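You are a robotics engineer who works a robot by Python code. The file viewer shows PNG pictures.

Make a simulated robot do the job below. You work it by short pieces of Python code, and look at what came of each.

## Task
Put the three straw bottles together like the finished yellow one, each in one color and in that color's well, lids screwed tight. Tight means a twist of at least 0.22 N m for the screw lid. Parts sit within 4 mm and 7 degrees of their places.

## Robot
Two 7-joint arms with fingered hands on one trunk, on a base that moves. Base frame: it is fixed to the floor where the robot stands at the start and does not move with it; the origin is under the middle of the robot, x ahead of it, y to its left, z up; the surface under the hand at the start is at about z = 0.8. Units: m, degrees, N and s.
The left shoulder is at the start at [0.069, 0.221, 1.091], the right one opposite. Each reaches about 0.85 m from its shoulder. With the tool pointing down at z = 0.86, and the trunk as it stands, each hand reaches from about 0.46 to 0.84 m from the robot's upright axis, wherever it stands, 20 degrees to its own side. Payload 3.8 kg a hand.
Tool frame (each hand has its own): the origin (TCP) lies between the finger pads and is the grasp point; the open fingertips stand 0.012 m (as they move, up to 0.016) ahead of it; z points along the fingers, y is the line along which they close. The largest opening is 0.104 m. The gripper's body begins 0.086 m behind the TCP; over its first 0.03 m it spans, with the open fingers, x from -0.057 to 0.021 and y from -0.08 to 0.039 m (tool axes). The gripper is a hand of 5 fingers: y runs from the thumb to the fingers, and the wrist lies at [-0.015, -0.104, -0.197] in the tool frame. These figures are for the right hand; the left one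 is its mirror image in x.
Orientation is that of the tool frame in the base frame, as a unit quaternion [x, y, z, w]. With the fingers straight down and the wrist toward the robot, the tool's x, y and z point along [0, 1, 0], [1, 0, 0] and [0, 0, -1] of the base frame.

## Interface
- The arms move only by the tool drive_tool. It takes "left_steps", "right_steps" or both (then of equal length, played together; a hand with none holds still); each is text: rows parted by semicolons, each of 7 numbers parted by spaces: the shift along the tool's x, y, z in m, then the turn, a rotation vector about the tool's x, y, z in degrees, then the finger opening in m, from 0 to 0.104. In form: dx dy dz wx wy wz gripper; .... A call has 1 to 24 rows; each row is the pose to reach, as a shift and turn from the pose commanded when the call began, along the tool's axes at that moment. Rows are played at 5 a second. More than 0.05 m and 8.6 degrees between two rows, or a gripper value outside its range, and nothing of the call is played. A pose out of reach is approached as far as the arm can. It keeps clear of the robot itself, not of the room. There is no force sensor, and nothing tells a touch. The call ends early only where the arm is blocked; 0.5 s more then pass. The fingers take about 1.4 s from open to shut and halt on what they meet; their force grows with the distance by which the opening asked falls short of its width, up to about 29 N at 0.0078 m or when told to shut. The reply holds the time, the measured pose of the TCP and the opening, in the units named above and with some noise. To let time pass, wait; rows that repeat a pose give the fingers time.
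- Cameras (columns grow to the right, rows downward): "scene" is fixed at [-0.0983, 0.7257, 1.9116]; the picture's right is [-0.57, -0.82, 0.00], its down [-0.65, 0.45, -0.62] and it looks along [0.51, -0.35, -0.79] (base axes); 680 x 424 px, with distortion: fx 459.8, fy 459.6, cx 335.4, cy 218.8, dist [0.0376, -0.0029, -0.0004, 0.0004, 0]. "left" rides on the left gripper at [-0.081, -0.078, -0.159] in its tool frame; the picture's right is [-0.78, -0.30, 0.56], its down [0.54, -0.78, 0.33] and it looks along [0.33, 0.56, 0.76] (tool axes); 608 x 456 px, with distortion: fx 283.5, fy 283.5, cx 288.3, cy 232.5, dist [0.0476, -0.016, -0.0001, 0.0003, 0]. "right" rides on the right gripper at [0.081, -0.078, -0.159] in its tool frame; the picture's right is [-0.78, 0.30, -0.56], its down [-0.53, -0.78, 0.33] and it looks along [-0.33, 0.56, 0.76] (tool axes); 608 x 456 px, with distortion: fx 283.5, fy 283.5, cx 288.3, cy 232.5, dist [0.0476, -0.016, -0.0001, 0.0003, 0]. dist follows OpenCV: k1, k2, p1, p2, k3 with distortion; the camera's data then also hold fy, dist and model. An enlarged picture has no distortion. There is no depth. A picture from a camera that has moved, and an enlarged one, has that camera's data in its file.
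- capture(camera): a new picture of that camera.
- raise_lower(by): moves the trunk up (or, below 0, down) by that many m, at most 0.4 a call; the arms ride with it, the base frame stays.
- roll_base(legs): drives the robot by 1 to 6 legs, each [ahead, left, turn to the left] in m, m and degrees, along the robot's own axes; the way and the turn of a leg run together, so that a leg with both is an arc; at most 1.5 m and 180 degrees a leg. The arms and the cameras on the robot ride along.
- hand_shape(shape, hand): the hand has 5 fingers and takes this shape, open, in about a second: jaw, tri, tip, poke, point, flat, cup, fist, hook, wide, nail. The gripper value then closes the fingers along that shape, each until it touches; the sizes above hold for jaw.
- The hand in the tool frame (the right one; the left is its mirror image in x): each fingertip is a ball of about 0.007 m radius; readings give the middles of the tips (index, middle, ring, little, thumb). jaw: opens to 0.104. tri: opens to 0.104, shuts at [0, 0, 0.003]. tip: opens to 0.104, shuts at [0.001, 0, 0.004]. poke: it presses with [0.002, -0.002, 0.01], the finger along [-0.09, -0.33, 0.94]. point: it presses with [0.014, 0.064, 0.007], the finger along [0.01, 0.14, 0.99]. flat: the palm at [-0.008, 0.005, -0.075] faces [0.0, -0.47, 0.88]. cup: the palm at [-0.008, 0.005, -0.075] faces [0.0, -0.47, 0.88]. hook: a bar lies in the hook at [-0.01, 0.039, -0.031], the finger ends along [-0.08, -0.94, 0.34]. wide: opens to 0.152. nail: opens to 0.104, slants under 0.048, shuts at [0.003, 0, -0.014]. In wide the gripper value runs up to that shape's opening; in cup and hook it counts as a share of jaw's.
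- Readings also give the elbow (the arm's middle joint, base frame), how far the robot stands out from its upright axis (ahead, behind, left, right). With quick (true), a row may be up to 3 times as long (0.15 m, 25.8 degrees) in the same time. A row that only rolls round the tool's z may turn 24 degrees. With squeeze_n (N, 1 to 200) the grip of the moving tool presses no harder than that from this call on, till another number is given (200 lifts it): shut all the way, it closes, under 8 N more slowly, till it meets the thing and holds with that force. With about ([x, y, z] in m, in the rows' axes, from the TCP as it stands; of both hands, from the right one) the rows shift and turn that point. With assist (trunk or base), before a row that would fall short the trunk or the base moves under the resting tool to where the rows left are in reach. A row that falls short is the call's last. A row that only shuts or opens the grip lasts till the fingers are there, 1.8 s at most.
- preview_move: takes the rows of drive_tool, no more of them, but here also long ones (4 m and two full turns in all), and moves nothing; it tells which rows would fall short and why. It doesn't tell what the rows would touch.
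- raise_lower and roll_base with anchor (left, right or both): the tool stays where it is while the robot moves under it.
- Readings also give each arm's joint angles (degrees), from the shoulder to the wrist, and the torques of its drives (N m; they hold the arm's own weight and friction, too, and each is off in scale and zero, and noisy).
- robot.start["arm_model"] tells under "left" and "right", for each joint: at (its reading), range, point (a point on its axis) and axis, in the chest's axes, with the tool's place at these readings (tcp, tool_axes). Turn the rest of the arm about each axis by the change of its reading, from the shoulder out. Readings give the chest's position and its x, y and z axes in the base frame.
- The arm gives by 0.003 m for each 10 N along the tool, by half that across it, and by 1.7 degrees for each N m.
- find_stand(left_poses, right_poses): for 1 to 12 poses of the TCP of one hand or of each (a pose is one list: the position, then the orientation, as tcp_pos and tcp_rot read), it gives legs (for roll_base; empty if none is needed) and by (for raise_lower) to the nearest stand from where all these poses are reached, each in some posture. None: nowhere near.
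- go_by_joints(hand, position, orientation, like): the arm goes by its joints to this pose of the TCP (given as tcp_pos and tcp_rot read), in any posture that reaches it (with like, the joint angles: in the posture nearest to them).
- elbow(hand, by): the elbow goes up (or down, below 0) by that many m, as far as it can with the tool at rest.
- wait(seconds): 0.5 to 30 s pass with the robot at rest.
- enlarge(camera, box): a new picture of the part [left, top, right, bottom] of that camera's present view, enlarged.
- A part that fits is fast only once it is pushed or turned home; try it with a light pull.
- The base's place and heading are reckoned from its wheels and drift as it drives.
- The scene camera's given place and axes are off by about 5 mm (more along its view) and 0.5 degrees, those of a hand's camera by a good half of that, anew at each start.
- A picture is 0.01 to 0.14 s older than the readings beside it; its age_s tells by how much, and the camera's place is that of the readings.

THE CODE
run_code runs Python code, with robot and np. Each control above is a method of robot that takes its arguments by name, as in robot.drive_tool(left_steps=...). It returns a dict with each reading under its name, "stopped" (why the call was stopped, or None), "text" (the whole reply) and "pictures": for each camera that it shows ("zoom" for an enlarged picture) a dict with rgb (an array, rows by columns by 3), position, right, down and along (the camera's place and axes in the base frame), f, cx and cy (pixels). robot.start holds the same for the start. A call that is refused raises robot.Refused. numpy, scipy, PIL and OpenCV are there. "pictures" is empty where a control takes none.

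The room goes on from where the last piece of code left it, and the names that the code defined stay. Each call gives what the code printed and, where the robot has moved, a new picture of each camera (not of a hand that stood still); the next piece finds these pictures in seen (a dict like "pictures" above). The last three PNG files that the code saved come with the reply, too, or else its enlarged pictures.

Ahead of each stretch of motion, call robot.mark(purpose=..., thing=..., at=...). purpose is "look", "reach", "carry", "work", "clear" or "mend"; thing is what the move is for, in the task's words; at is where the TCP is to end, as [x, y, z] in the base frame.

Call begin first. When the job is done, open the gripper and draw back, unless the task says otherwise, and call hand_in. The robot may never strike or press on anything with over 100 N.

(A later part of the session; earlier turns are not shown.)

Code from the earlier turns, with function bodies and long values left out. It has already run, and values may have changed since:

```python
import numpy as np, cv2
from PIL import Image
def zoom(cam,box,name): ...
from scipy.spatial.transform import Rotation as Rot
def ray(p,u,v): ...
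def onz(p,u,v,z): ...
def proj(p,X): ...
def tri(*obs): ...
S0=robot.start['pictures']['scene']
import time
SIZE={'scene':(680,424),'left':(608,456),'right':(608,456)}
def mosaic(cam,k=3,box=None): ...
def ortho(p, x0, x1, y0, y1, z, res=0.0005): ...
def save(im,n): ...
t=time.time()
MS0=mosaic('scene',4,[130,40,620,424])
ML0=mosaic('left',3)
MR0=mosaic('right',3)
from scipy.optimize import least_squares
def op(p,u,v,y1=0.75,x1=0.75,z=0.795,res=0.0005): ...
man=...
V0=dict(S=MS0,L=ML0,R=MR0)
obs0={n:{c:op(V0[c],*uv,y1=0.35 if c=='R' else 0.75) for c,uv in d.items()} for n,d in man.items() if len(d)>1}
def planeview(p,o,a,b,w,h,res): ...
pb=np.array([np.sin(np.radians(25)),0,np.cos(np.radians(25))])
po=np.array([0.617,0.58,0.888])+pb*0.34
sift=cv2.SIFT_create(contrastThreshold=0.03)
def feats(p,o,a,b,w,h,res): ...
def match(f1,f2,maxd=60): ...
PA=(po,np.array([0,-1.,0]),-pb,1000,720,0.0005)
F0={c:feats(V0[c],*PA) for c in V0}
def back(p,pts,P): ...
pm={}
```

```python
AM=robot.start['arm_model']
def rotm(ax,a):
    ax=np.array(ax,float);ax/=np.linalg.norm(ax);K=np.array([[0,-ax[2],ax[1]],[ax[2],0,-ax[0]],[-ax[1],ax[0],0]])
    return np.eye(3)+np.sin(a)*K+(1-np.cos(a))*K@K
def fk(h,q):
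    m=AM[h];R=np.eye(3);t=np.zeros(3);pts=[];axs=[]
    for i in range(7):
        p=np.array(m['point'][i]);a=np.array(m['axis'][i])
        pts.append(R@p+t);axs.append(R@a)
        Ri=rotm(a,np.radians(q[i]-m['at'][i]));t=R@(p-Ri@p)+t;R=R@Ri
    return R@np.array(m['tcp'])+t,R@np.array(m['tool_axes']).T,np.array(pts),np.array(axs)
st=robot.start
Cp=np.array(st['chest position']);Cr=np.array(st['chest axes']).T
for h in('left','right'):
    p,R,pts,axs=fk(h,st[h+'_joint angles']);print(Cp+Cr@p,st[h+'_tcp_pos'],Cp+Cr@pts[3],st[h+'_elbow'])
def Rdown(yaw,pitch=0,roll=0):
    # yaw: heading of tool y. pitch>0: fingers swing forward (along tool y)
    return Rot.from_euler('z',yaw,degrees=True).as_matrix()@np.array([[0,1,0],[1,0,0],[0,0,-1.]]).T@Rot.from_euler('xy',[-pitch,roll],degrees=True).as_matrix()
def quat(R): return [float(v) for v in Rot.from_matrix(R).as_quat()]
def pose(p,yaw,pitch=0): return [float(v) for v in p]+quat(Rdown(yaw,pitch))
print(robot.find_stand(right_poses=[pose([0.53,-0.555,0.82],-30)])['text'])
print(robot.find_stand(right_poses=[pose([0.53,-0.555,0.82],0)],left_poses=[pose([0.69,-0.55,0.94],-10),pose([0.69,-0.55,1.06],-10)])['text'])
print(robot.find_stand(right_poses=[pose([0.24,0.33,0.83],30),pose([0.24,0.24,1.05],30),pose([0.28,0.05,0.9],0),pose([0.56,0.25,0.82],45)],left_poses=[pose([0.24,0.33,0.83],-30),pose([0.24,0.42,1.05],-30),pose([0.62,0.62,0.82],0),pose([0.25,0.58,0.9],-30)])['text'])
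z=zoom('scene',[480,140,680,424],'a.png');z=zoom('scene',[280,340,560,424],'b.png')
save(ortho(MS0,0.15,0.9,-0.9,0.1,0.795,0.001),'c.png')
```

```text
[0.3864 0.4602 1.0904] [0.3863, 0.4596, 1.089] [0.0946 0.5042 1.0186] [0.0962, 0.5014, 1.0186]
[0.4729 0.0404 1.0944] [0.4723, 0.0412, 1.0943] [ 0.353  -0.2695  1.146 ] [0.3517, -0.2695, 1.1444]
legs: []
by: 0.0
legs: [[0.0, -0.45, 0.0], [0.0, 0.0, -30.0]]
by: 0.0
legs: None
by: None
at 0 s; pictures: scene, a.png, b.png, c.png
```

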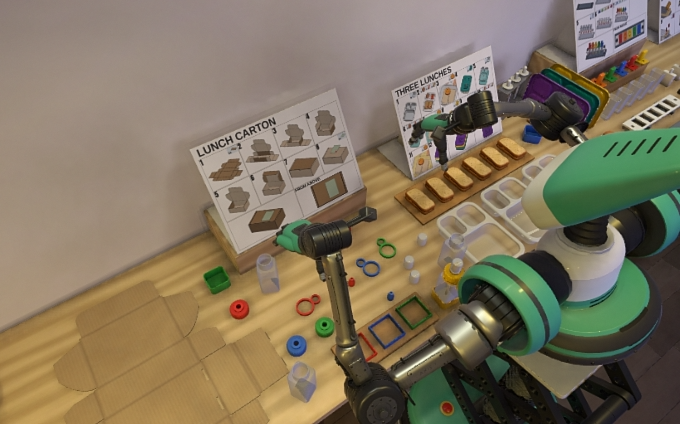

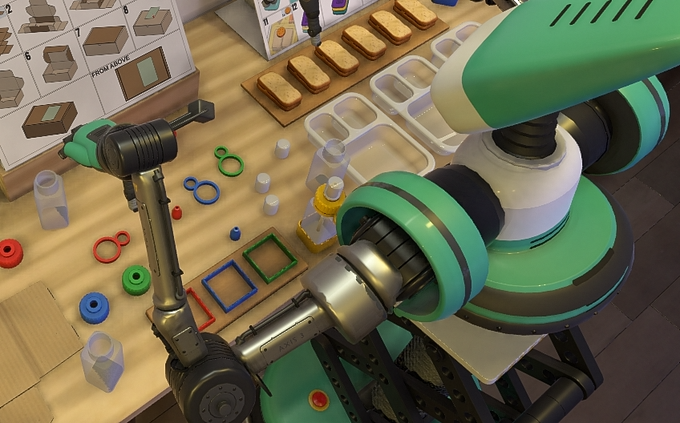

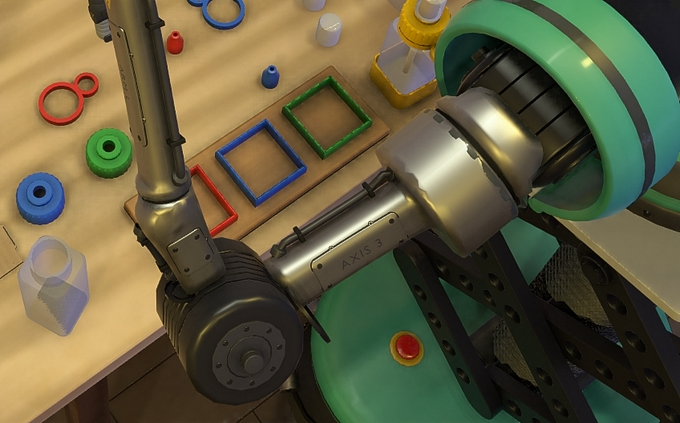

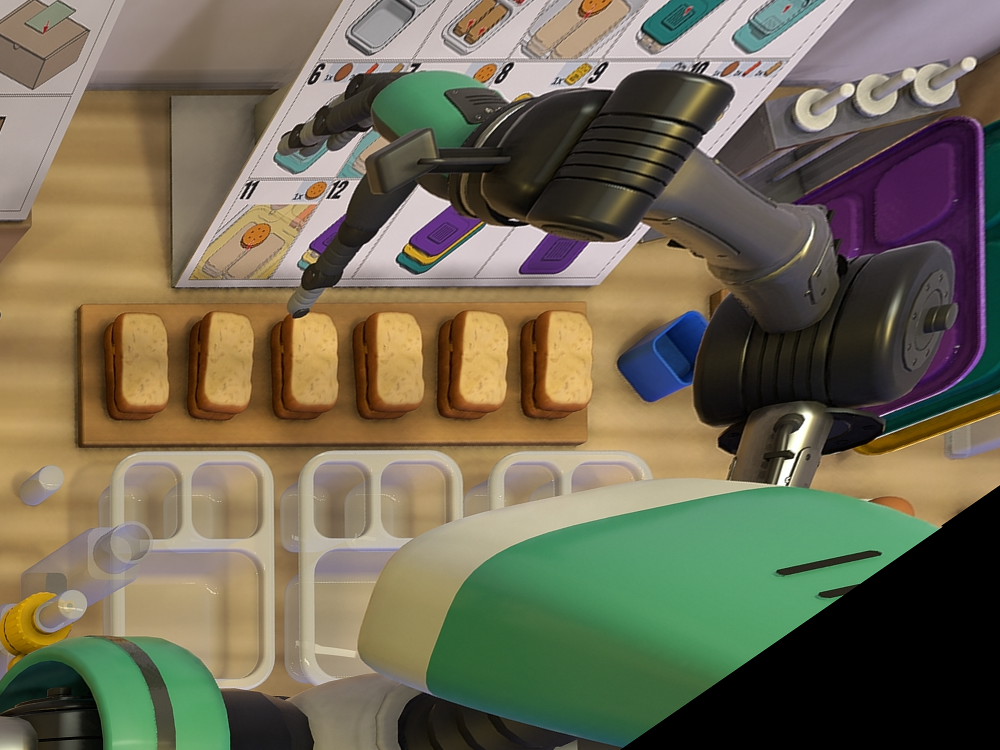

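```python
za=zoom('scene',[295,360,400,424],'a.png')
save((np.clip((za['rgb']/255.)**0.5,0,1)*255).astype(np.uint8),'a.png')
zb=zoom('scene',[385,340,520,424],'b.png')
save((np.clip((zb['rgb']/255.)**0.6,0,1)*255).astype(np.uint8),'b.png')
zc=zoom('scene',[590,130,680,250],'c.png')
save((np.clip((zc['rgb']/255.)**0.6,0,1)*255).astype(np.uint8),'c.png')
for z in (0,0.15,0.3,0.45,0.7): print(z,onz(S0,322,420,z),onz(S0,447,408,z),onz(S0,408,400,z))
```

```text
0 [0.3444 0.4844 0.    ] [0.1012 0.05   0.    ] [0.2116 0.1578 0.    ]
0.15 [0.3096 0.5033 0.15  ] [0.0856 0.103  0.15  ] [0.1873 0.2024 0.15  ]
0.3 [0.2749 0.5223 0.3   ] [0.0699 0.156  0.3   ] [0.163 0.247 0.3  ]
0.45 [0.2402 0.5412 0.45  ] [0.0543 0.2091 0.45  ] [0.1387 0.2915 0.45  ]
0.7 [0.1823 0.5728 0.7   ] [0.0282 0.2974 0.7   ] [0.0982 0.3658 0.7   ]
at 0 s; pictures: a.png, b.png, c.png
```

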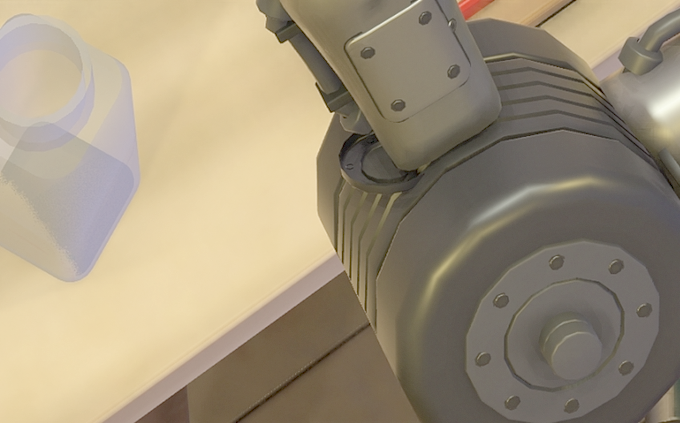

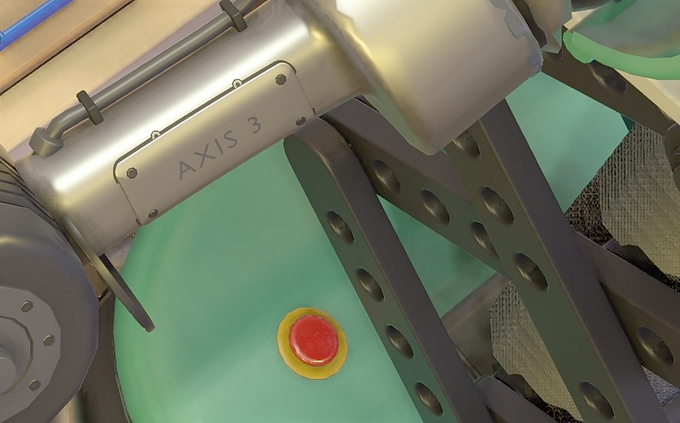

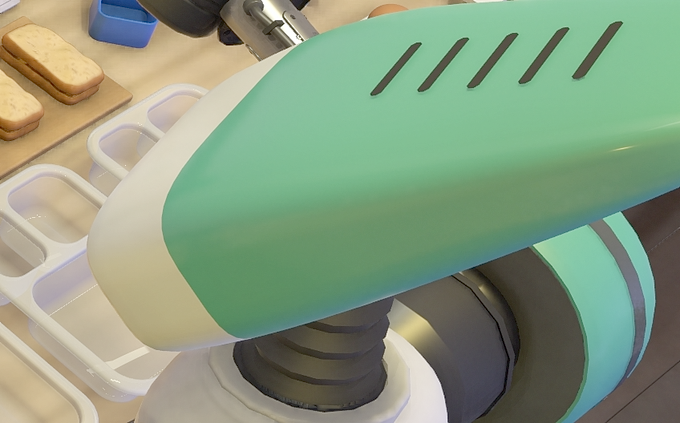

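```python
def ik(h,p,R,q0,iters=60,pull=0.0,qref=None):
    lo,hi=np.array(AM[h]['range']).T;q=np.array(q0,float)
    for i in range(iters):
        pp,RR,pts,axs=fk(h,q)
        e=np.r_[p-pp,0.3*Rot.from_matrix(R@RR.T).as_rotvec()]
        if np.linalg.norm(e)<2e-4 and (pull==0 or i>25): break
        J=np.vstack([np.cross(axs,pp-pts).T,0.3*axs.T])
        m=np.minimum(q-lo,hi-q);w=np.clip(m/25,0.03,1)
        g=J.T@e; toward=np.where(q-lo<hi-q,g<0,g>0); w=np.where(toward,w,1)
        Jw=J*w;Ji=w[:,None]*(Jw.T@np.linalg.inv(Jw@Jw.T+1e-4*np.eye(6)))
        dq=Ji@e
        if pull:
            mid=(lo+hi)/2;s=(q-mid)/((hi-lo)/2);dq+=(np.eye(7)-Ji@J)@(-pull*s**5)
        dq=np.degrees(dq);dq*=min(1,15/max(1e-9,np.abs(dq).max()));q=np.clip(q+dq,lo,hi)
    pp,RR,pts,axs=fk(h,q);e=np.r_[p-pp,0.3*Rot.from_matrix(R@RR.T).as_rotvec()]
    return q,np.linalg.norm(e),np.minimum(q-lo,hi-q).min(),pts
def chest(base,by):
    Rz=Rot.from_euler('z',base[2],degrees=True).as_matrix()
    return Rz@(Cp+[0,0,by])+[base[0],base[1],0],Rz@Cr
def sweep(h,base,by,p,y0=0,step=10,q0=None):
    cp,cr=chest(base,by);q0=st['left_joint angles'] if q0 is None else q0
    if h=='right' and q0 is st['left_joint angles']: q0=np.array(q0)*QM
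    q,e,m,pts=ik(h,cr.T@(np.array(p)-cp),cr.T@Rdown(y0),q0,120,0.1)
    if e>2e-3: return None
    out=[];ez=(cp+cr@pts[3])
    for s in(-1,1):
        qq=q;y=y0
        while abs(y-y0)<300:
            q2,e,m2,_=ik(h,cr.T@(np.array(p)-cp),cr.T@Rdown(y+s*step),qq,30,0.1)
            if e>2e-3 or m2<2: break
            qq=q2;y+=s*step
        out.append(y)
    return out,np.round(q).astype(int).tolist(),np.round(ez,2).tolist()
import itertools
best=None
pl,Rl,_,_=fk('left',st['left_joint angles']);Mi=np.diag([1,-1,1.])
for s in itertools.product([1,-1],repeat=7):
    p,R,_,_=fk('right',np.array(st['left_joint angles'])*s);e=np.linalg.norm(p-Mi@pl)+np.linalg.norm(R[:,1:]-Mi@Rl[:,1:])
    if best is None or e<best[0]: best=(e,s)
print(best);QM=np.array(best[1])
for base,by in(((-0.15,0.2,0),0.2),((-0.15,0.3,0),0.28),((-0.15,0.3,0),0.1)):
    print(base,by)
    for h,n,p in(('left','lid blue',(0.245,0.33,0.94)),('left','lid red',(0.245,0.42,0.94)),('left','lid green',(0.245,0.235,0.94)),('left','boot',(0.245,0.33,0.83)),('left','lid far',(0.52,0.61,0.81)),('left','ring',(0.43,0.46,0.81)),
       ('right','lid green',(0.245,0.235,0.94)),('right','lid red',(0.245,0.42,0.94)),('right','straw',(0.245,0.42,1.07)),('right','ring',(0.44,0.167,0.81)),('right','boot',(0.56,0.25,0.83))):
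        print('  ',h,n,sweep(h,base,by,p,0 if h=='left' else 20))
```

```text
(np.float64(0.0008120533220677222), (1, 1, 1, 1, 1, 1, 1))
(-0.15, 0.2, 0) 0.2
   left lid blue ([-240, 60], [10, 38, -34, 138, 3, -86, 49], [-0.06, 0.59, 1.05])
   left lid red ([-230, 80], [-9, 36, -6, 140, 13, -76, 31], [-0.14, 0.59, 1.06])
   left lid green ([-250, 50], [34, 31, -61, 130, 1, -96, 66], [0.03, 0.55, 1.05])
   left boot ([-240, 100], [-8, 16, -22, 122, -11, -64, 30], [-0.15, 0.49, 1.02])
   left lid far ([-10, 60], [53, 28, -22, 36, 47, -40, -17], [0.11, 0.55, 1.11])
   left ring ([-90, 120], [23, 20, -12, 85, 15, -55, 11], [-0.0, 0.52, 1.03])
   right lid green ([-40, 240], [42, 26, -67, 123, 9, -86, 54], [0.07, -0.12, 1.06])
   right lid red ([-10, 140], [62, -7, -85, 90, 15, -86, 71], [0.14, 0.04, 1.11])
   right straw None
   right ring ([-70, 90], [44, 16, -50, 74, 19, -51, 25], [0.09, -0.08, 1.06])
   right boot None
(-0.15, 0.3, 0) 0.28
   left lid blue ([-250, 60], [14, 22, -50, 119, -14, -81, 54], [-0.05, 0.61, 1.09])
   left lid red ([-240, 90], [-4, 21, -26, 126, -10, -71, 35], [-0.13, 0.61, 1.1])
   left lid green ([-240, 50], [33, 13, -70, 106, -11, -88, 70], [0.03, 0.56, 1.1])
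   left boot ([-230, 100], [1, 8, -37, 100, -26, -58, 47], [-0.12, 0.55, 1.08])
   left lid far ([0, 30], [60, 13, -27, 12, 45, -23, -18], [0.15, 0.57, 1.2])
   left ring ([-70, 80], [27, 10, -23, 68, 1, -44, 25], [0.02, 0.56, 1.1])
   right lid green ([-80, 250], [2, 22, -32, 124, 1, -68, 20], [-0.11, -0.02, 1.09])
   right lid red ([-60, 180], [38, 10, -73, 101, -2, -78, 57], [0.06, 0.06, 1.11])
   right straw ([-50, 210], [64, 12, -80, 114, 20, -93, 68], [0.15, 0.05, 1.2])
   right ring ([-70, 70], [32, 11, -25, 62, 22, -40, -5], [0.04, 0.04, 1.11])
   right boot None
(-0.15, 0.3, 0) 0.1
   left lid blue ([-240, 80], [100, 36, -100, 136, 45, -91, 102], [0.17, 0.67, 1.18])
   left lid red None
   left lid green None
   left boot ([-250, 50], [33, 30, -61, 128, -1, -94, 65], [0.03, 0.64, 0.95])
   left lid far ([-60, 90], [50, 36, -34, 71, 37, -56, 16], [0.09, 0.68, 1.01])
   left ring ([-130, 100], [41, 34, -42, 99, 20, -70, 43], [0.06, 0.67, 0.98])
   right lid green None
   right lid red None
   right straw None
   right ring ([-110, 120], [44, 33, -43, 94, 33, -62, 19], [0.07, -0.06, 0.99])
   right boot ([-40, 50], [69, 9, -52, 51, 38, -54, 13], [0.17, 0.05, 1.05])
at 0 s; pictures: none, as the robot has not moved
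```

```python
import copy,pickle
def Rof(p): return np.stack([p['right'],p['down'],p['along']],1)
def orth(R):
    U,_,Vt=np.linalg.svd(R);return U@Vt
def rv(v): return Rot.from_rotvec(v).as_matrix()
CAL=dict(scene=np.zeros(6),left=np.zeros(6),right=np.zeros(6),plane=np.array([0.613,np.radians(30),0.]))
STANDS={0:np.zeros(3)};STAND=0
def stand_T(s):
    return rv([0,0,s[2]]),np.array([s[0],s[1],0])
def campose(v,cal=None,stands=None,dv=None):
    cal=cal or CAL;stands=stands or STANDS
    R=orth(Rof(v));c=cal[v['cam']];p=np.array(v['position'])+R@c[:3];R=R@rv(c[3:])
    if dv is not None: p=p+dv[:3];R=rv(dv[3:])@R
    if v['cam']!='scene':
        Rs,ts=stand_T(stands[v.get('stand',0)]);p=Rs@p+ts;R=Rs@R
    return p,R
def fix(v,cal=None,stands=None,dv=None):
    if dv is None: dv=v.get('dv')
    p,R=campose(v,cal,stands,dv);o=dict(v);o.update(position=p,right=R[:,0],down=R[:,1],along=R[:,2]);return o
def plane_axes(pl):
    Rz=rv([0,0,pl[2]]);a=Rz@[0,-1.,0];b=Rz@[np.sin(pl[1]),0,np.cos(pl[1])];return np.array([pl[0],0.35,0.888]),a,b
def rays(p,uv):
    uv=np.atleast_2d(uv);d=((uv[:,:1]-p['cx'])/p['f'])*p['right']+((uv[:,1:]-p['cy'])/p['f'])*p['down']+p['along'];return d
def on_plane(p,uv,o,n):
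    d=rays(p,uv);return p['position']+d*(((o-p['position'])@n)/(d@n))[:,None]
MP=mosaic('scene',6,[185,85,355,260]);print(MP['rgb'].shape)
def hp(im):
    g=cv2.cvtColor(im,cv2.COLOR_RGB2GRAY).astype(np.float32)+3;g=np.log(g);g=cv2.GaussianBlur(g,(0,0),1.3)-cv2.GaussianBlur(g,(0,0),6)
    return np.clip(128+g*200,0,255).astype(np.uint8)
def posterP():
    o,a,b=plane_axes(CAL['plane']);return (o-0.23*a+0.32*b,a,-b,960,680,0.0005)
def poster_match(v,show=False):
    P=posterP();T=fix(MP);V=fix(v)
    it,_=planeview(T,*P);iv,uv=planeview(V,*P)
    h,w=v['rgb'].shape[:2]
    valid=((uv[...,0]>0)&(uv[...,0]<w)&(uv[...,1]>0)&(uv[...,1]<h)&(iv.sum(2)>10)).astype(np.uint8)
    gt,gv=hp(it),hp(iv)
    k1,d1=sift.detectAndCompute(gt,None);k2,d2=sift.detectAndCompute(gv,cv2.erode(valid,np.ones((15,15))))
    if d2 is None or len(k2)<10: return None
    f1=(0,np.array([q.pt for q in k1]),d1);f2=(0,np.array([q.pt for q in k2]),d2)
    m=cv2.BFMatcher().knnMatch(d1,d2,k=2)
    g=np.array([(a.queryIdx,a.trainIdx) for a,b in m if a.distance<0.75*b.distance and np.linalg.norm(f1[1][a.queryIdx]-f2[1][a.trainIdx])<120])
    if len(g)<10: return None
    H,inl=cv2.findHomography(f1[1][g[:,0]],f2[1][g[:,1]],cv2.RANSAC,2.0)
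    if H is None or inl.sum()<10: return None
    gw=cv2.warpPerspective(gv,H,(P[3],P[4]),flags=cv2.INTER_LINEAR|cv2.WARP_INVERSE_MAP);vw=cv2.warpPerspective(valid,H,(P[3],P[4]),flags=cv2.INTER_NEAREST|cv2.WARP_INVERSE_MAP)
    mask=np.zeros_like(gt);mask[70:600,75:870]=1;mask&=cv2.erode(vw,np.ones((41,41)))
    c=cv2.goodFeaturesToTrack(gt,300,0.08,16,mask=mask,blockSize=11)
    if c is None: return None
    c2,ok,err=cv2.calcOpticalFlowPyrLK(gt,gw,c,c.copy(),winSize=(29,29),maxLevel=1,flags=cv2.OPTFLOW_USE_INITIAL_FLOW,criteria=(3,40,0.005))
    c=c[:,0];c2=c2[:,0]
    ncc=np.array([np.corrcoef(cv2.getRectSubPix(gt,(29,29),tuple(map(float,a))).ravel(),cv2.getRectSubPix(gw,(29,29),tuple(map(float,b))).ravel())[0,1] for a,b in zip(c,c2)])
    k=(ok.ravel()>0)&(ncc>0.85)&(np.linalg.norm(c2-c,axis=1)<4)
    if k.sum()<8: return None
    c,c2=c[k],cv2.perspectiveTransform(c2[k][None].astype(float),H)[0]
    if show: save(np.hstack([gt,gw]),'m.png')
    return back(T,c,P),back(V,c2,P)
KF=[]
def addkf(v,pm=True):
    v.setdefault('stand',STAND);v['pm']=poster_match(v) if pm else None;KF.append(v);return 0 if v['pm'] is None else len(v['pm'][0])
print(addkf(ML0),addkf(MR0));poster_match(ML0,True)
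PTS={n:[(V0[c],np.array(uv),0.9) for c,uv in d.items()] for n,d in obs0.items()}
ZEQ=[['redlid','bluelid','greenlid'],['grb','grs','brs','brb','rrb','rrs'],['cap1','cap2'],['cb2','cb3','cb4']]
def BA(verbose=True,sp=0.0003,sr=0.05):
    names=list(PTS);sids=[s for s in STANDS if s!=0]
    X0=np.array([tri(*[(fix(v),*uv) for v,uv,s in PTS[n]])[0] for n in names])
    x0=np.r_[CAL['scene'],CAL['left'],CAL['right'],CAL['plane'],np.ravel([STANDS[s] for s in sids]),np.ravel([v.get('dv',np.zeros(6)) for v in KF]),X0.ravel()]
    def unpack(x):
        cal=dict(scene=x[:6],left=x[6:12],right=x[12:18],plane=x[18:21]);i=21
        S={0:np.zeros(3)}
        for s in sids: S[s]=x[i:i+3];i+=3
        dv=x[i:i+6*len(KF)].reshape(-1,6);i+=6*len(KF)
        return cal,S,dv,x[i:].reshape(-1,3)
    def res(x,rep=False):
        cal,S,dv,X=unpack(x);r=[]
        r+=[cal['scene']/np.r_[0.004,0.004,0.008,[np.radians(0.4)]*3]]+[cal[h]/np.r_[[0.002]*3,[np.radians(0.25)]*3] for h in('left','right')]
        r+=[(dv/np.r_[[sp]*3,[np.radians(sr)]*3]).ravel(),[cal['plane'][2]/0.02]]+[S[s]/[0.05,0.05,0.05] for s in sids]
        fx={id(v):fix(v,cal,S,d) for v,d in zip(KF,dv)}
        o,a,b=plane_axes(cal['plane']);n=np.cross(a,b);T=fix(MP,cal,S)
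        for i,v in enumerate(KF):
            if v['pm'] is None: continue
            e=(proj(fx[id(v)],on_plane(T,v['pm'][0],o,n))-v['pm'][1])*850/v['f']
            if rep: print('kf',i,v['cam'],len(e),'rms',np.sqrt((e**2).mean()).round(2),'dv',(dv[i][:3]*1e3).round(2),np.degrees(dv[i][3:]).round(2))
            r.append(e.ravel()/0.35*min(1,np.sqrt(40/len(e))))
        for nme,x3 in zip(names,X):
            es=[]
            for v,uv,s in PTS[nme]:
                if id(v) not in fx: fx[id(v)]=fix(v,cal,S)
                e=proj(fx[id(v)],x3)[0]-uv;r.append(e/s);es.append(round(float(np.linalg.norm(e)),1))
            if rep: print(nme,x3,es)
        for g in ZEQ:
            z=X[[names.index(k) for k in g],2];r.append((z-z.mean())/0.0001)
        return np.concatenate([np.ravel(a) for a in r])
    sol=least_squares(res,x0,x_scale=0.001,loss='soft_l1',f_scale=2.5)
    cal,S,dv,X=unpack(sol.x);CAL.update(cal);STANDS.update(S)
    for v,d in zip(KF,dv): v['dv']=d
    sd=np.sqrt(np.diag(np.linalg.inv(sol.jac.T@sol.jac)))
    if verbose: res(sol.x,True)
    for i,k in enumerate(('scene','left','right')): print(k,(cal[k][:3]*1e3).round(1),np.degrees(cal[k][3:]).round(2),'sd',(sd[6*i:6*i+3]*1e3).round(1),np.degrees(sd[6*i+3:6*i+6]).round(2))
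    print('plane',cal['plane'][0],np.degrees(cal['plane'][1:]),{s:(S[s][:2].round(4),np.degrees(S[s][2]).round(2)) for s in sids})
    return dict(zip(names,X))
XP=BA()
rs=[robot.capture(camera='left') for i in range(6)]
print(np.std([r['left_tcp_pos'] for r in rs if 'left_tcp_pos' in r],0), rs[0].keys())
print([r['pictures']['left']['position'] for r in rs])
```

```text
(1046, 1017, 3)
38 16
kf 0 left 38 rms 0.1 dv [-0.02  0.01  0.03] [-0.01  0.01  0.  ]
kf 1 right 16 rms 0.1 dv [ 0.02 -0.   -0.04] [ 0.   -0.01 -0.  ]
redlid [0.5171 0.6085 0.8207] [0.3, 0.3]
bluelid [0.3443 0.5378 0.8207] [0.8, 0.5]
greenlid [0.3453 0.452  0.8207] [0.8, 0.4]
redsp [0.4135 0.3167 0.823 ] [0.1, 0.1]
b2 [0.539  0.5036 0.9244] [0.5, 0.4]
grb [0.4412 0.1658 0.8019] [0.2, 0.1]
grs [0.4768 0.162  0.8019] [0.9, 0.7, 0.1]
brs [0.4529 0.2548 0.8019] [0.2, 0.1]
rrb [0.4257 0.4612 0.8019] [0.4, 0.3]
rrs [0.4293 0.4257 0.8019] [0.9, 0.6]
brb [0.4198 0.2424 0.8019] [0.4, 0.2]
pf [0.6177 0.1338 0.8992] [0.4, 0.1, 0.2]
bbl [0.6199 0.2872 0.9025] [0.7, 1.0, 0.4]
bbr [0.6198 0.1819 0.9023] [1.6, 0.6, 0.1]
sbl [0.624  0.2425 0.9105] [0.7, 0.3, 0.1]
sbr [0.6247 0.2087 0.9096] [1.0, 0.5, 0.2]
pc [0.6158 0.1246 0.8904] [2.9, 0.8, 0.2]
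cap1 [0.4085 0.0643 0.828 ] [0.5, 0.2]
cap2 [0.371 0.147 0.828] [0.8, 0.3]
boxtip [0.6209 0.4178 0.9016] [0.6, 0.4]
cb2 [0.3006 0.5848 0.7979] [0.6, 0.5]
cb3 [0.6467 0.6905 0.7979] [0.2, 0.3]
cb4 [0.2936 0.6689 0.7979] [0.7, 0.7]
scene [ 0.1 -1.4  2. ] [0.12 0.14 0.27] sd [2.6 2.5 6.3] [0.13 0.14 0.16]
left [-0.8  0.6 -1.7] [-0.23  0.25 -0.09] sd [1.5 1.5 1.5] [0.16 0.14 0.15]
right [-0.5 -0.   1.8] [0.13 0.09 0.12] sd [1.7 1.5 1.7] [0.16 0.17 0.16]
plane 0.6132810177289183 [29.9419  0.0504] {}
numpy/_core/_methods.py:222: RuntimeWarning: Degrees of freedom <= 0 for slice
  ret = _var(a, axis=axis, dtype=dtype, out=out, ddof=ddof,
numpy/_core/_methods.py:180: RuntimeWarning: invalid value encountered in divide
  arrmean = um.true_divide(arrmean, div, out=arrmean,
numpy/_core/_methods.py:214: RuntimeWarning: invalid value encountered in scalar divide
  ret = ret.dtype.type(ret / rcount)
nan dict_keys(['stopped', 'text', 'taken', 'pictures'])
[array([0.308 , 0.3803, 1.2496]), array([0.308 , 0.3803, 1.2496]), array([0.308 , 0.3803, 1.2496]), array([0.308 , 0.3803, 1.2496]), array([0.308 , 0.3803, 1.2496]), array([0.308 , 0.3803, 1.2496])]
at 0 s; pictures: m.png
```

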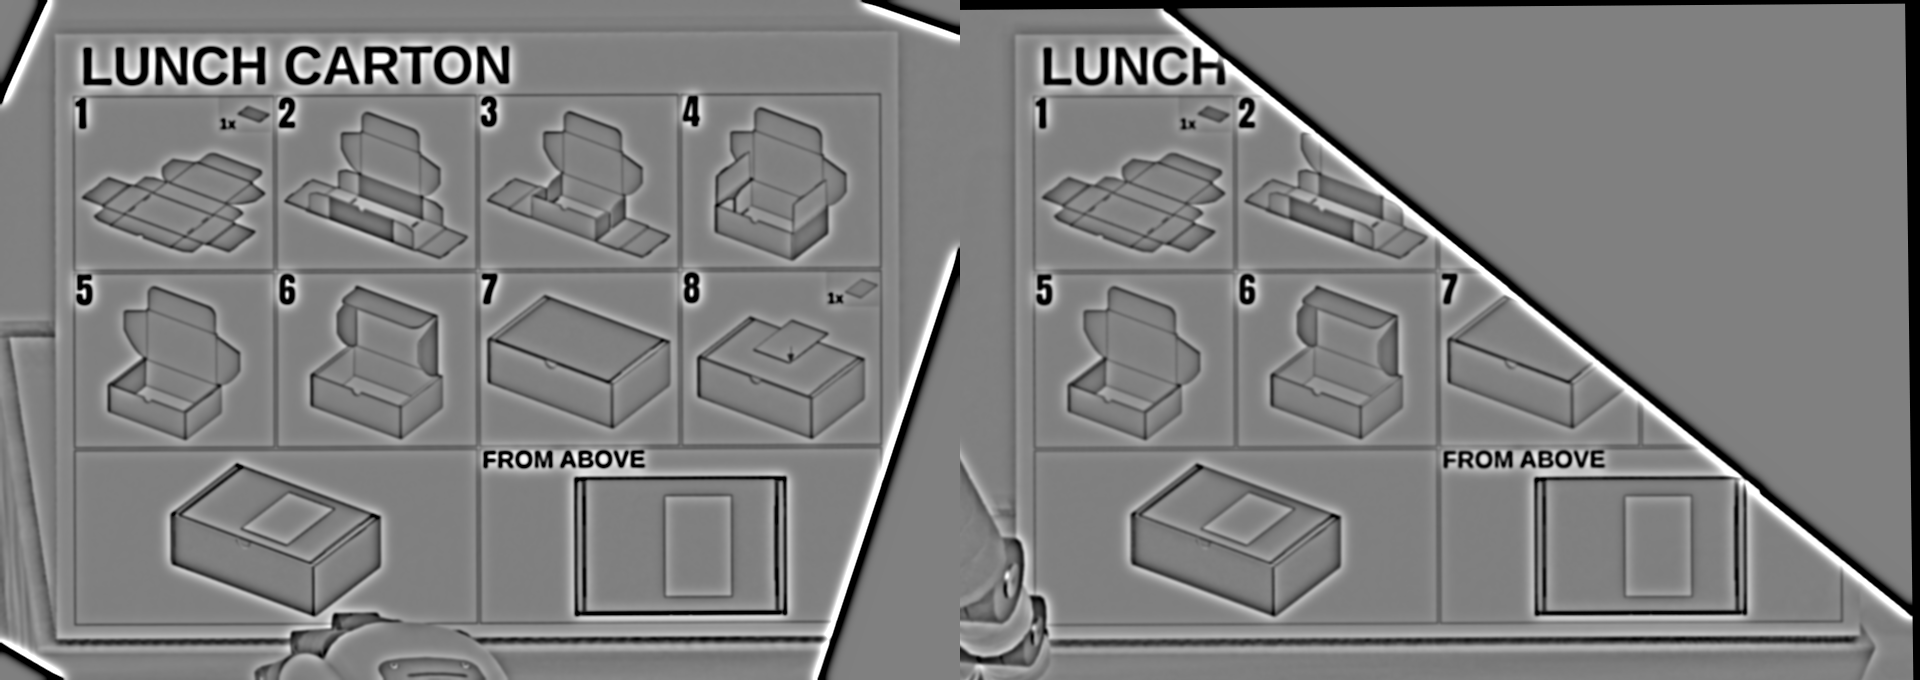

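```python
from scipy.ndimage import map_coordinates
def circ(c,r,n=60,R=None,a0=0,a1=360):
    t=np.radians(np.linspace(a0,a1,n+1));P=np.stack([r*np.cos(t),r*np.sin(t),0*t],1)
    return (P if R is None else P@R.T)+np.array(c)
def rsq(c,w,rc,yaw,n=7,R=None):
    P=[];h=w/2-rc
    for k in range(4):
        Rk=rv([0,0,k*np.pi/2]);seg=[[w/2,s,0] for s in np.linspace(-h,h,n+4)[:-1]]+[[h+rc*np.cos(t),h+rc*np.sin(t),0] for t in np.linspace(0,np.pi/2,5)[:-1]]
        P+=list(np.array(seg)@Rk.T)
    P=np.array(P+[P[0]])@rv([0,0,np.radians(yaw)]).T
    return (P if R is None else P@R.T)+np.array(c)
def overlay(v,curves,size=500,margin=0.35,col=(255,255,0),pts=None,gamma=1.0):
    V=fix(v) if 'cam' in v else v
    uv=[proj(V,c) for c in curves];A=np.vstack(uv);lo,hi=A.min(0),A.max(0);c=(lo+hi)/2;s=(hi-lo).max()*(1+margin)+10;k=size/s
    M=np.array([[k,0,size/2-k*c[0]],[0,k,size/2-k*c[1]]])
    im=cv2.warpAffine(v['rgb'],M,(size,size),flags=cv2.INTER_CUBIC)
    if gamma!=1: im=(255*(im/255.)**gamma).astype(np.uint8)
    for u in uv:
        q=(u-c)*k+size/2
        for p in q: cv2.circle(im,tuple((p*16).astype(int)),16,col,-1,cv2.LINE_AA,4)
    return im
def sheet(ims,name,cols=3):
    s=ims[0].shape;ims=list(ims)+[np.zeros(s,np.uint8)]*((-len(ims))%cols if len(ims)>cols else 0)
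    save(np.vstack([np.hstack(ims[i:i+cols]) for i in range(0,len(ims),cols)]),name)
def grad_img(v):
    if '_g' not in v: v['_g']=cv2.GaussianBlur(np.sqrt(v['rgb'].astype(np.float32))*16,(0,0),0.9)
    return v['_g']
def efit(model,x0,views,free=None,win=(0.003,0.0015,0.0008,0.0006),prior=None,thr=2.0,rep=True):
    # model(x,V)-> list of curves; x0 dict
    x=dict(x0);free=free or list(x0);Vs=[fix(v) for v in views]
    for w in win:
        data=[]
        for v,V in zip(views,Vs):
            g=grad_img(v)
            for ci,c in enumerate(model(x,V)):
                u=proj(V,c);t=np.gradient(u,axis=0);t/=np.linalg.norm(t,axis=1)[:,None]+1e-9;n=np.c_[-t[:,1],t[:,0]]
                ppm=V['f']/((c.mean(0)-V['position'])@V['along']);W=max(1.5,w*ppm);s=np.arange(-W-1,W+1.01,0.25)
                prof=0
                for o in(-1,0,1):
                    P=u[:,None]+n[:,None]*s[None,:,None]+o*t[:,None]
                    prof=prof+np.stack([map_coordinates(g[...,k],[P[...,1],P[...,0]],order=1,mode='nearest') for k in range(3)],-1)/3
                d=np.linalg.norm(prof[:,4:]-prof[:,:-4],axis=2);ss=s[2:-2]
                pk=np.zeros_like(d,bool);pk[:,1:-1]=(d[:,1:-1]>=d[:,:-2])&(d[:,1:-1]>=d[:,2:])
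                sc=d*pk*np.exp(-0.5*(ss/(0.7*W))**2);j=sc.argmax(1);ok=sc.max(1)>thr
                data.append((V,ci,ok,u+n*ss[j][:,None],n,ppm))
        def res(p):
            xx=dict(x);xx.update(zip(free,p));r=[];cache={}
            for V,ci,ok,q,n,ppm in data:
                if id(V) not in cache: cache[id(V)]=model(xx,V)
                r.append((((proj(V,cache[id(V)][ci])-q)*n).sum(1))[ok])
            if prior:
                r.append([(xx[k]-m)/s for k,(m,s) in prior.items()])
            return np.concatenate(r)
        sol=least_squares(res,[x[k] for k in free],x_scale=[1.0 if k in('yaw','tx','ty') else 0.001 for k in free],loss='cauchy',f_scale=max(0.6,w*data[0][5]/4))
        x.update(zip(free,sol.x))
    r=sol.fun;tot=sum(len(d[2]) for d in data)
    if rep: print({k:round(float(x[k]),4 if k not in('yaw','tx','ty') else 1) for k in free},'inl %d/%d'%((np.abs(r)<0.8).sum(),tot))
    return x
def near_part(c,V,centre,far=False,lim=0.15):
    d=(V['position']-centre)[:2];d/=np.linalg.norm(d);n=(c[:-1]-centre)[:,:2];n/=np.linalg.norm(n,axis=1)[:,None]
    s=n@d*(-1 if far else 1);i=s.argmax();N=len(s);m=int(N*(0.25-lim/6));return c[(i+np.arange(-m,m+1))%N]
MS6=mosaic('scene',6,[195,215,490,410])
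TZ=0.797
def boot_model(x,V):
    c=np.array([x['x'],x['y'],x['z']]);top=c+[0,0,x['h']]
    return [rsq(top,x['w'],x['rc'],x['yaw']),rsq(top,x['w']-2*x['t'],x['rc']-x['t'],x['yaw'])]
bg=efit(boot_model,dict(x=0.6185,y=0.6215,z=TZ,h=0.03,w=0.058,t=0.002,rc=0.01,yaw=0),[MS6,ML0],['x','y','h','w','rc','yaw'],win=(0.006,0.003,0.0015,0.0008))
br=efit(boot_model,dict(x=0.558,y=0.2535,z=TZ,h=0.03,w=0.058,t=0.002,rc=0.01,yaw=45),[MR0,ML0],['x','y','h','w','rc','yaw'],win=(0.006,0.003,0.0015,0.0008))
def boot_all(x): return boot_model(x,None)+[rsq([x['x'],x['y'],x['z']],x['w'],x['rc'],x['yaw'])]
sheet([overlay(MS6,boot_all(bg)),overlay(ML0,boot_all(bg)),overlay(ML0,boot_all(br)),overlay(MR0,boot_all(br))],'a.png',2)
save(ortho(fix(MS6),0.17,0.33,0.04,0.50,0.805,0.0003),'b.png')
```

```text
{'x': 0.6267, 'y': 0.6184, 'h': 0.031, 'w': 0.058, 'rc': 0.0117, 'yaw': -1.3} inl 184/228
{'x': 0.5534, 'y': 0.2542, 'h': 0.0305, 'w': 0.0579, 'rc': 0.0114, 'yaw': 47.6} inl 191/228
at 0 s; pictures: a.png, b.png
```

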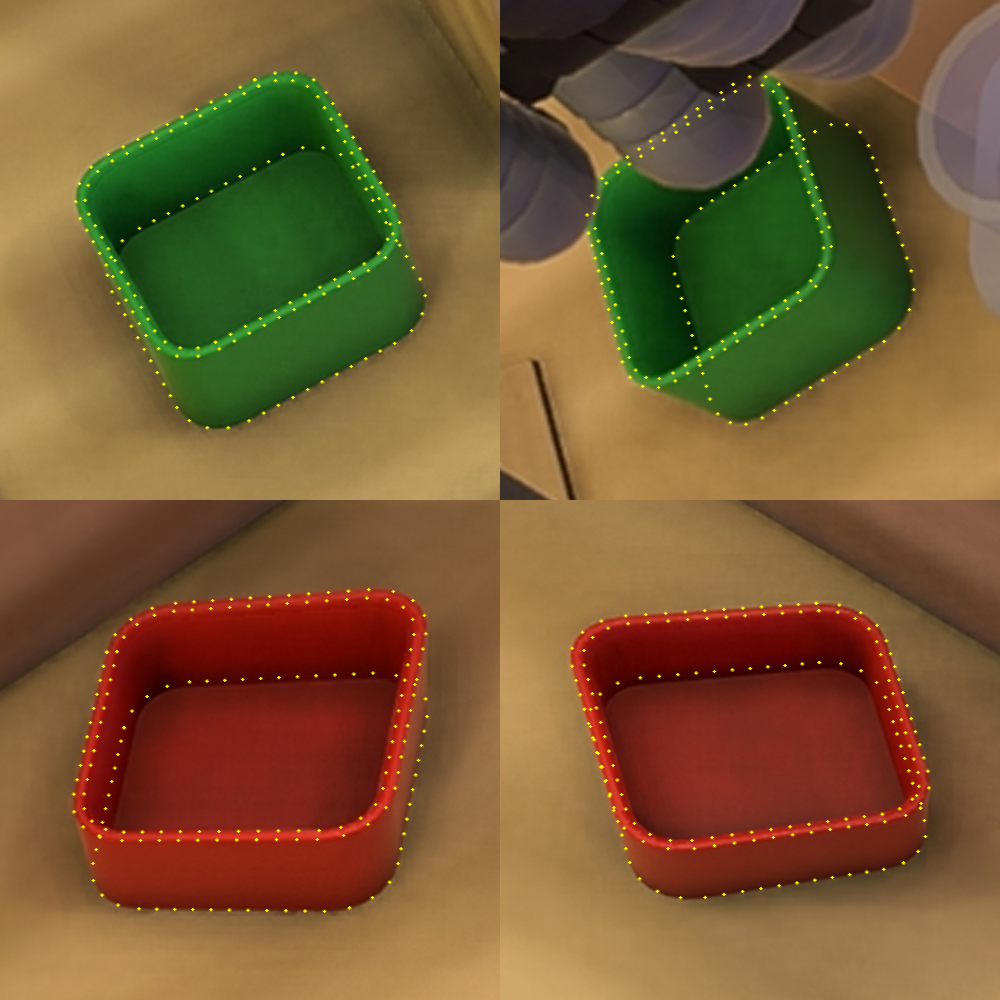

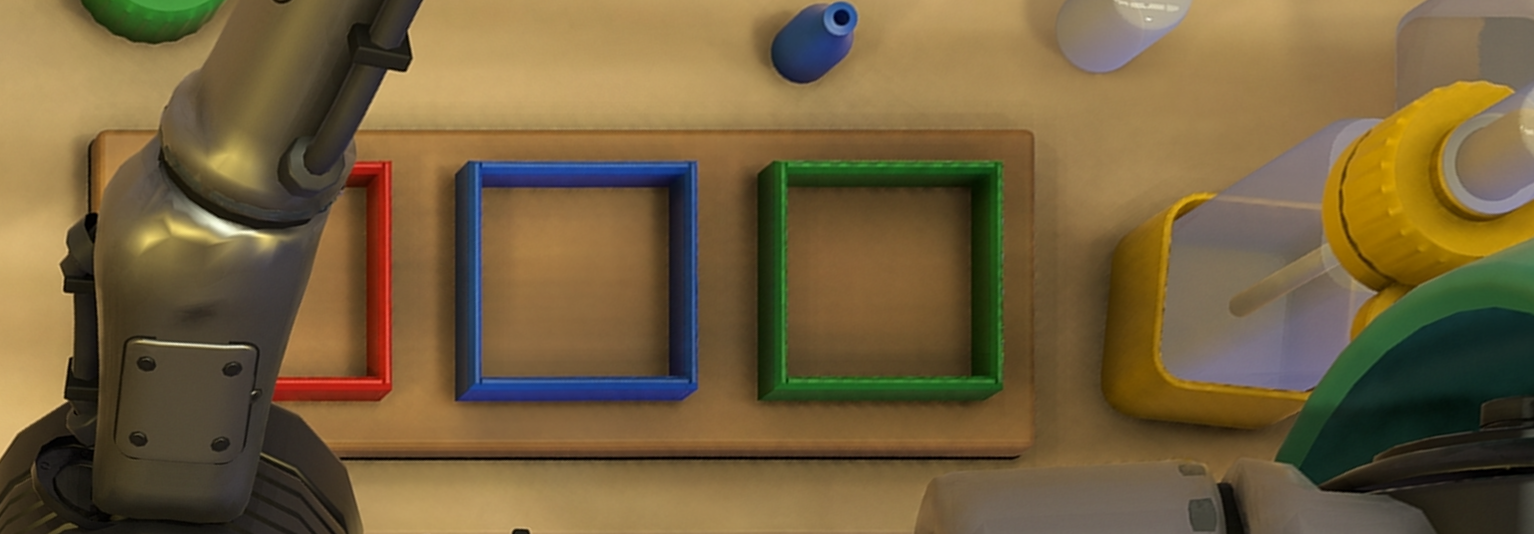

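```python
def lid_model(x,V):
    c=np.array([x['x'],x['y'],x['z']])
    return [circ(c+[0,0,x['H']],x['rh'],24),circ(c+[0,0,x['H']],x['rb'],40),circ(c+[0,0,x['h']],x['r'],60)]
LID={}
for n,k in(('red','redlid'),('blue','bluelid'),('green','greenlid')):
    LID[n]=efit(lid_model,dict(x=XP[k][0],y=XP[k][1],z=TZ,H=0.0237,h=0.016,rh=0.0062,rb=0.013,r=0.0245),[MS6,ML0],['x','y','H','h','rh','rb','r'],win=(0.002,0.001,0.0007))
def ring_model(x,V):
    c=np.array([x['x'],x['y'],x['z']]);c2=c+x['d']*np.array([np.cos(np.radians(x['yaw'])),np.sin(np.radians(x['yaw'])),0])
    return [circ(c,x['ri'],48),circ(c,x['ro'],48),circ(c2,x['si'],24),circ(c2,x['so'],24)]
RING={}
for n,k,vs in(('red','rr',[MS6,ML0]),('blue','br',[MS6,ML0]),('green','gr',[MS6,MR0])):
    d=XP[k+'s']-XP[k+'b']
    RING[n]=efit(ring_model,dict(x=XP[k+'b'][0],y=XP[k+'b'][1],z=0.8019,d=0.0357,yaw=np.degrees(np.arctan2(d[1],d[0])),ri=0.020,ro=0.0248,si=0.0092,so=0.0135),vs,['x','y','d','yaw','ri','ro','si','so'],win=(0.0012,0.0007,0.0005))
def bottle_model(x,V):
    c=np.array([x['x'],x['y'],x['z']])
    return [circ(c+[0,0,x['H']],x['ro'],48),circ(c+[0,0,x['H']],x['ri'],48),rsq(c,x['w'],x['rc'],x['yaw']),rsq(c+[0,0,x['h']],x['w'],x['rc'],x['yaw'])]
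b2=dict(x=0.539,y=0.5036,z=TZ,H=0.1274,h=0.1,ro=0.019,ri=0.016,w=0.05,rc=0.008,yaw=-30)
b2=efit(bottle_model,b2,[MS6,ML0],['x','y','H','h','ro','ri','w','rc','yaw'],thr=1.0)
def low(x,r): return [circ([x['x'],x['y'],TZ],r,48)]
sheet([overlay(v,lid_model(LID['red'],None)+low(LID['red'],0.025)) for v in(MS6,ML0)]+[overlay(MS6,ring_model(RING['blue'],None)+low(RING['blue'],0.0248)),overlay(ML0,ring_model(RING['blue'],None)+low(RING['blue'],0.0248))]+[overlay(v,bottle_model(b2,None),margin=0.1) for v in(MS6,ML0)],'a.png')
```

```text
{'x': 0.5164, 'y': 0.6086, 'H': 0.0228, 'h': 0.0165, 'rh': 0.0063, 'rb': 0.0132, 'r': 0.0246} inl 182/254
{'x': 0.3441, 'y': 0.5379, 'H': 0.0241, 'h': 0.0158, 'rh': 0.0067, 'rb': 0.0125, 'r': 0.0246} inl 220/254
{'x': 0.3452, 'y': 0.452, 'H': 0.0242, 'h': 0.0158, 'rh': 0.0067, 'rb': 0.0125, 'r': 0.0247} inl 220/254
{'x': 0.4259, 'y': 0.4611, 'd': 0.0354, 'yaw': -84.2, 'ri': 0.0199, 'ro': 0.0246, 'si': 0.0094, 'so': 0.0135} inl 258/296
{'x': 0.4198, 'y': 0.242, 'd': 0.0353, 'yaw': 20.5, 'ri': 0.0198, 'ro': 0.0247, 'si': 0.0094, 'so': 0.0135} inl 284/296
{'x': 0.441, 'y': 0.166, 'd': 0.0361, 'yaw': -7.6, 'ri': 0.0199, 'ro': 0.0246, 'si': 0.0095, 'so': 0.0135} inl 175/296
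{'x': 0.5382, 'y': 0.5036, 'H': 0.1283, 'h': 0.1042, 'ro': 0.019, 'ri': 0.0159, 'w': 0.0472, 'rc': 0.0049, 'yaw': -27.0} inl 288/424
at 0 s; pictures: a.png
```

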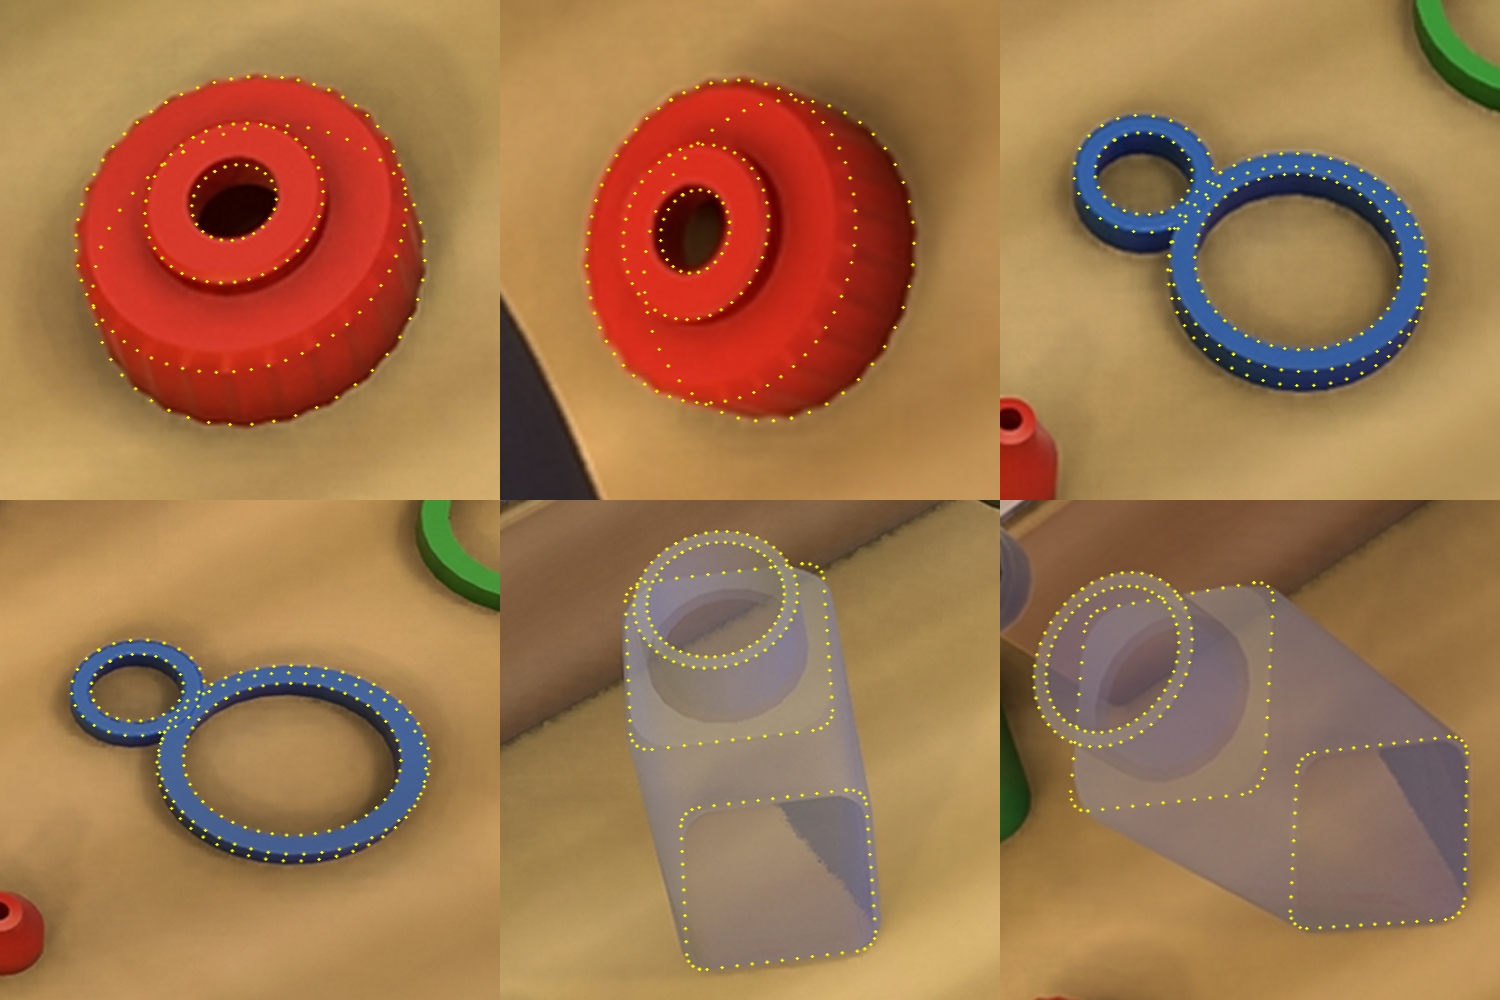

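```python
TZ=0.7962
LAST=dict(robot.start)
def upd(r):
    for k,v in r.items():
        if k!='pictures': LAST[k]=v
    return r
def toW(p,R=None):
    Rs,ts=stand_T(STANDS[STAND]);return Rs@np.array(p)+ts if R is None else (Rs@np.array(p)+ts,Rs@R)
def toO(p,R=None):
    Rs,ts=stand_T(STANDS[STAND]);return Rs.T@(np.array(p)-ts) if R is None else (Rs.T@(np.array(p)-ts),Rs.T@R)
def measO(h): return np.array(LAST[h+'_tcp_pos'],float),Rot.from_quat(LAST[h+'_tcp_rot']).as_matrix()
def meas(h): return toW(*measO(h))
CMD={h:measO(h) for h in('left','right')};GRIP={'left':0.104,'right':0.104}
def cmd(h): return toW(*CMD[h])
def yawof(R): return float(np.degrees(np.arctan2(R[1,1],R[0,1])))
def tiltof(R):
    Y=Rdown(yawof(R));return np.degrees(Rot.from_matrix(Y.T@R).as_rotvec())[:2]
def rows_text(h,poses):
    p0,R0=CMD[h];out=[]
    for p,R,g in poses:
        p,R=toO(p,R);d=R0.T@(p-p0);w=np.degrees(Rot.from_matrix(R0.T@R).as_rotvec())
        out.append(' '.join('%.5f'%v for v in d)+' '+' '.join('%.3f'%v for v in w)+' %.4f'%min(max(g,0),0.104))
    return '; '.join(out)
def preview(h,wps):
    r=robot.preview_move(**{h+'_steps':rows_text(h,[(np.array(p,float),Rdown(y) if np.isscalar(y) else y,0.08) for p,y in wps])});print(r['text'])
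robot.mark(purpose='reach',thing='green boot',at=[0.627,0.618,0.825])
upd(robot.hand_shape(shape='tri',hand='left'))
robot.mark(purpose='reach',thing='blue boot',at=[0.535,-0.555,0.825])
r=upd(robot.hand_shape(shape='tri',hand='right'));print(r['text'])
preview('left',[([0.6267,0.6184,0.92],-1.3),([0.6267,0.6184,0.824],-1.3)])
zb=mosaic('scene',6,[490,100,600,170])
bb=efit(boot_model,dict(x=0.535,y=-0.56,z=TZ,h=0.031,w=0.058,t=0.002,rc=0.0115,yaw=30),[zb],['x','y','yaw'],win=(0.012,0.006,0.003,0.0015))
save(overlay(zb,boot_all(bb),margin=1.5),'a.png')
```

```text
clock: 1.8
left_tcp_pos: [0.3863, 0.4596, 1.089]
left_tcp_rot: [0.707, 0.707, 0.001, 0.0]
left_grip_width: 0.1021
left_shape: tri
left_fingertips: [[-0.0078, 0.0569, 0.0025], [0.0089, 0.0596, 0.0039], [0.0254, -0.0078, -0.0551], [0.0362, -0.0079, -0.0616], [-0.0006, -0.0603, 0.0025]]
left_joint angles: [16.5, 71.0, 47.8, 114.6, 80.7, -109.0, 10.7]
left_joint torques: [7.02, 13.6, 4.87, 0.81, -0.15, 0.82, -0.13]
left_elbow: [0.0962, 0.5014, 1.0186]
right_tcp_pos: [0.4723, 0.0412, 1.0944]
right_tcp_rot: [0.707, 0.708, 0.0, 0.0]
right_grip_width: 0.1019
right_shape: tri
right_fingertips: [[0.0079, 0.0585, 0.0031], [-0.009, 0.0581, 0.0038], [-0.0248, -0.0082, -0.0502], [-0.0371, -0.0092, -0.0548], [-0.0002, -0.0589, 0.0017]]
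right_joint angles: [110.3, 14.7, -64.3, 102.0, -115.1, 111.2, -103.8]
right_joint torques: [17.08, 0.71, 5.27, -2.13, -0.62, -0.28, 0.13]
right_elbow: [0.3517, -0.2695, 1.1444]
trunk travel left (down, up): [-0.175, 0.281]
robot x, y, heading: [-0.0001, 0.0027, -0.1]
stands out: [0.549, 0.316, 0.568, 0.334]
chest position: [0.0299, -0.0, 1.099]
chest axes: [[0.9785, 0.0, -0.2061], [0.0, 1.0, -0.0001], [0.2061, 0.0001, 0.9785]]
every row is in reach
left fingertips at the last pose, as now bent (base frame): [[0.684, 0.609, 0.822], [0.686, 0.626, 0.821], [0.619, 0.644, 0.88], [0.619, 0.655, 0.886], [0.566, 0.62, 0.823]]
{'x': 0.5321, 'y': -0.5584, 'yaw': 39.6} inl 49/114
at 2 s; pictures: scene, a.png
```

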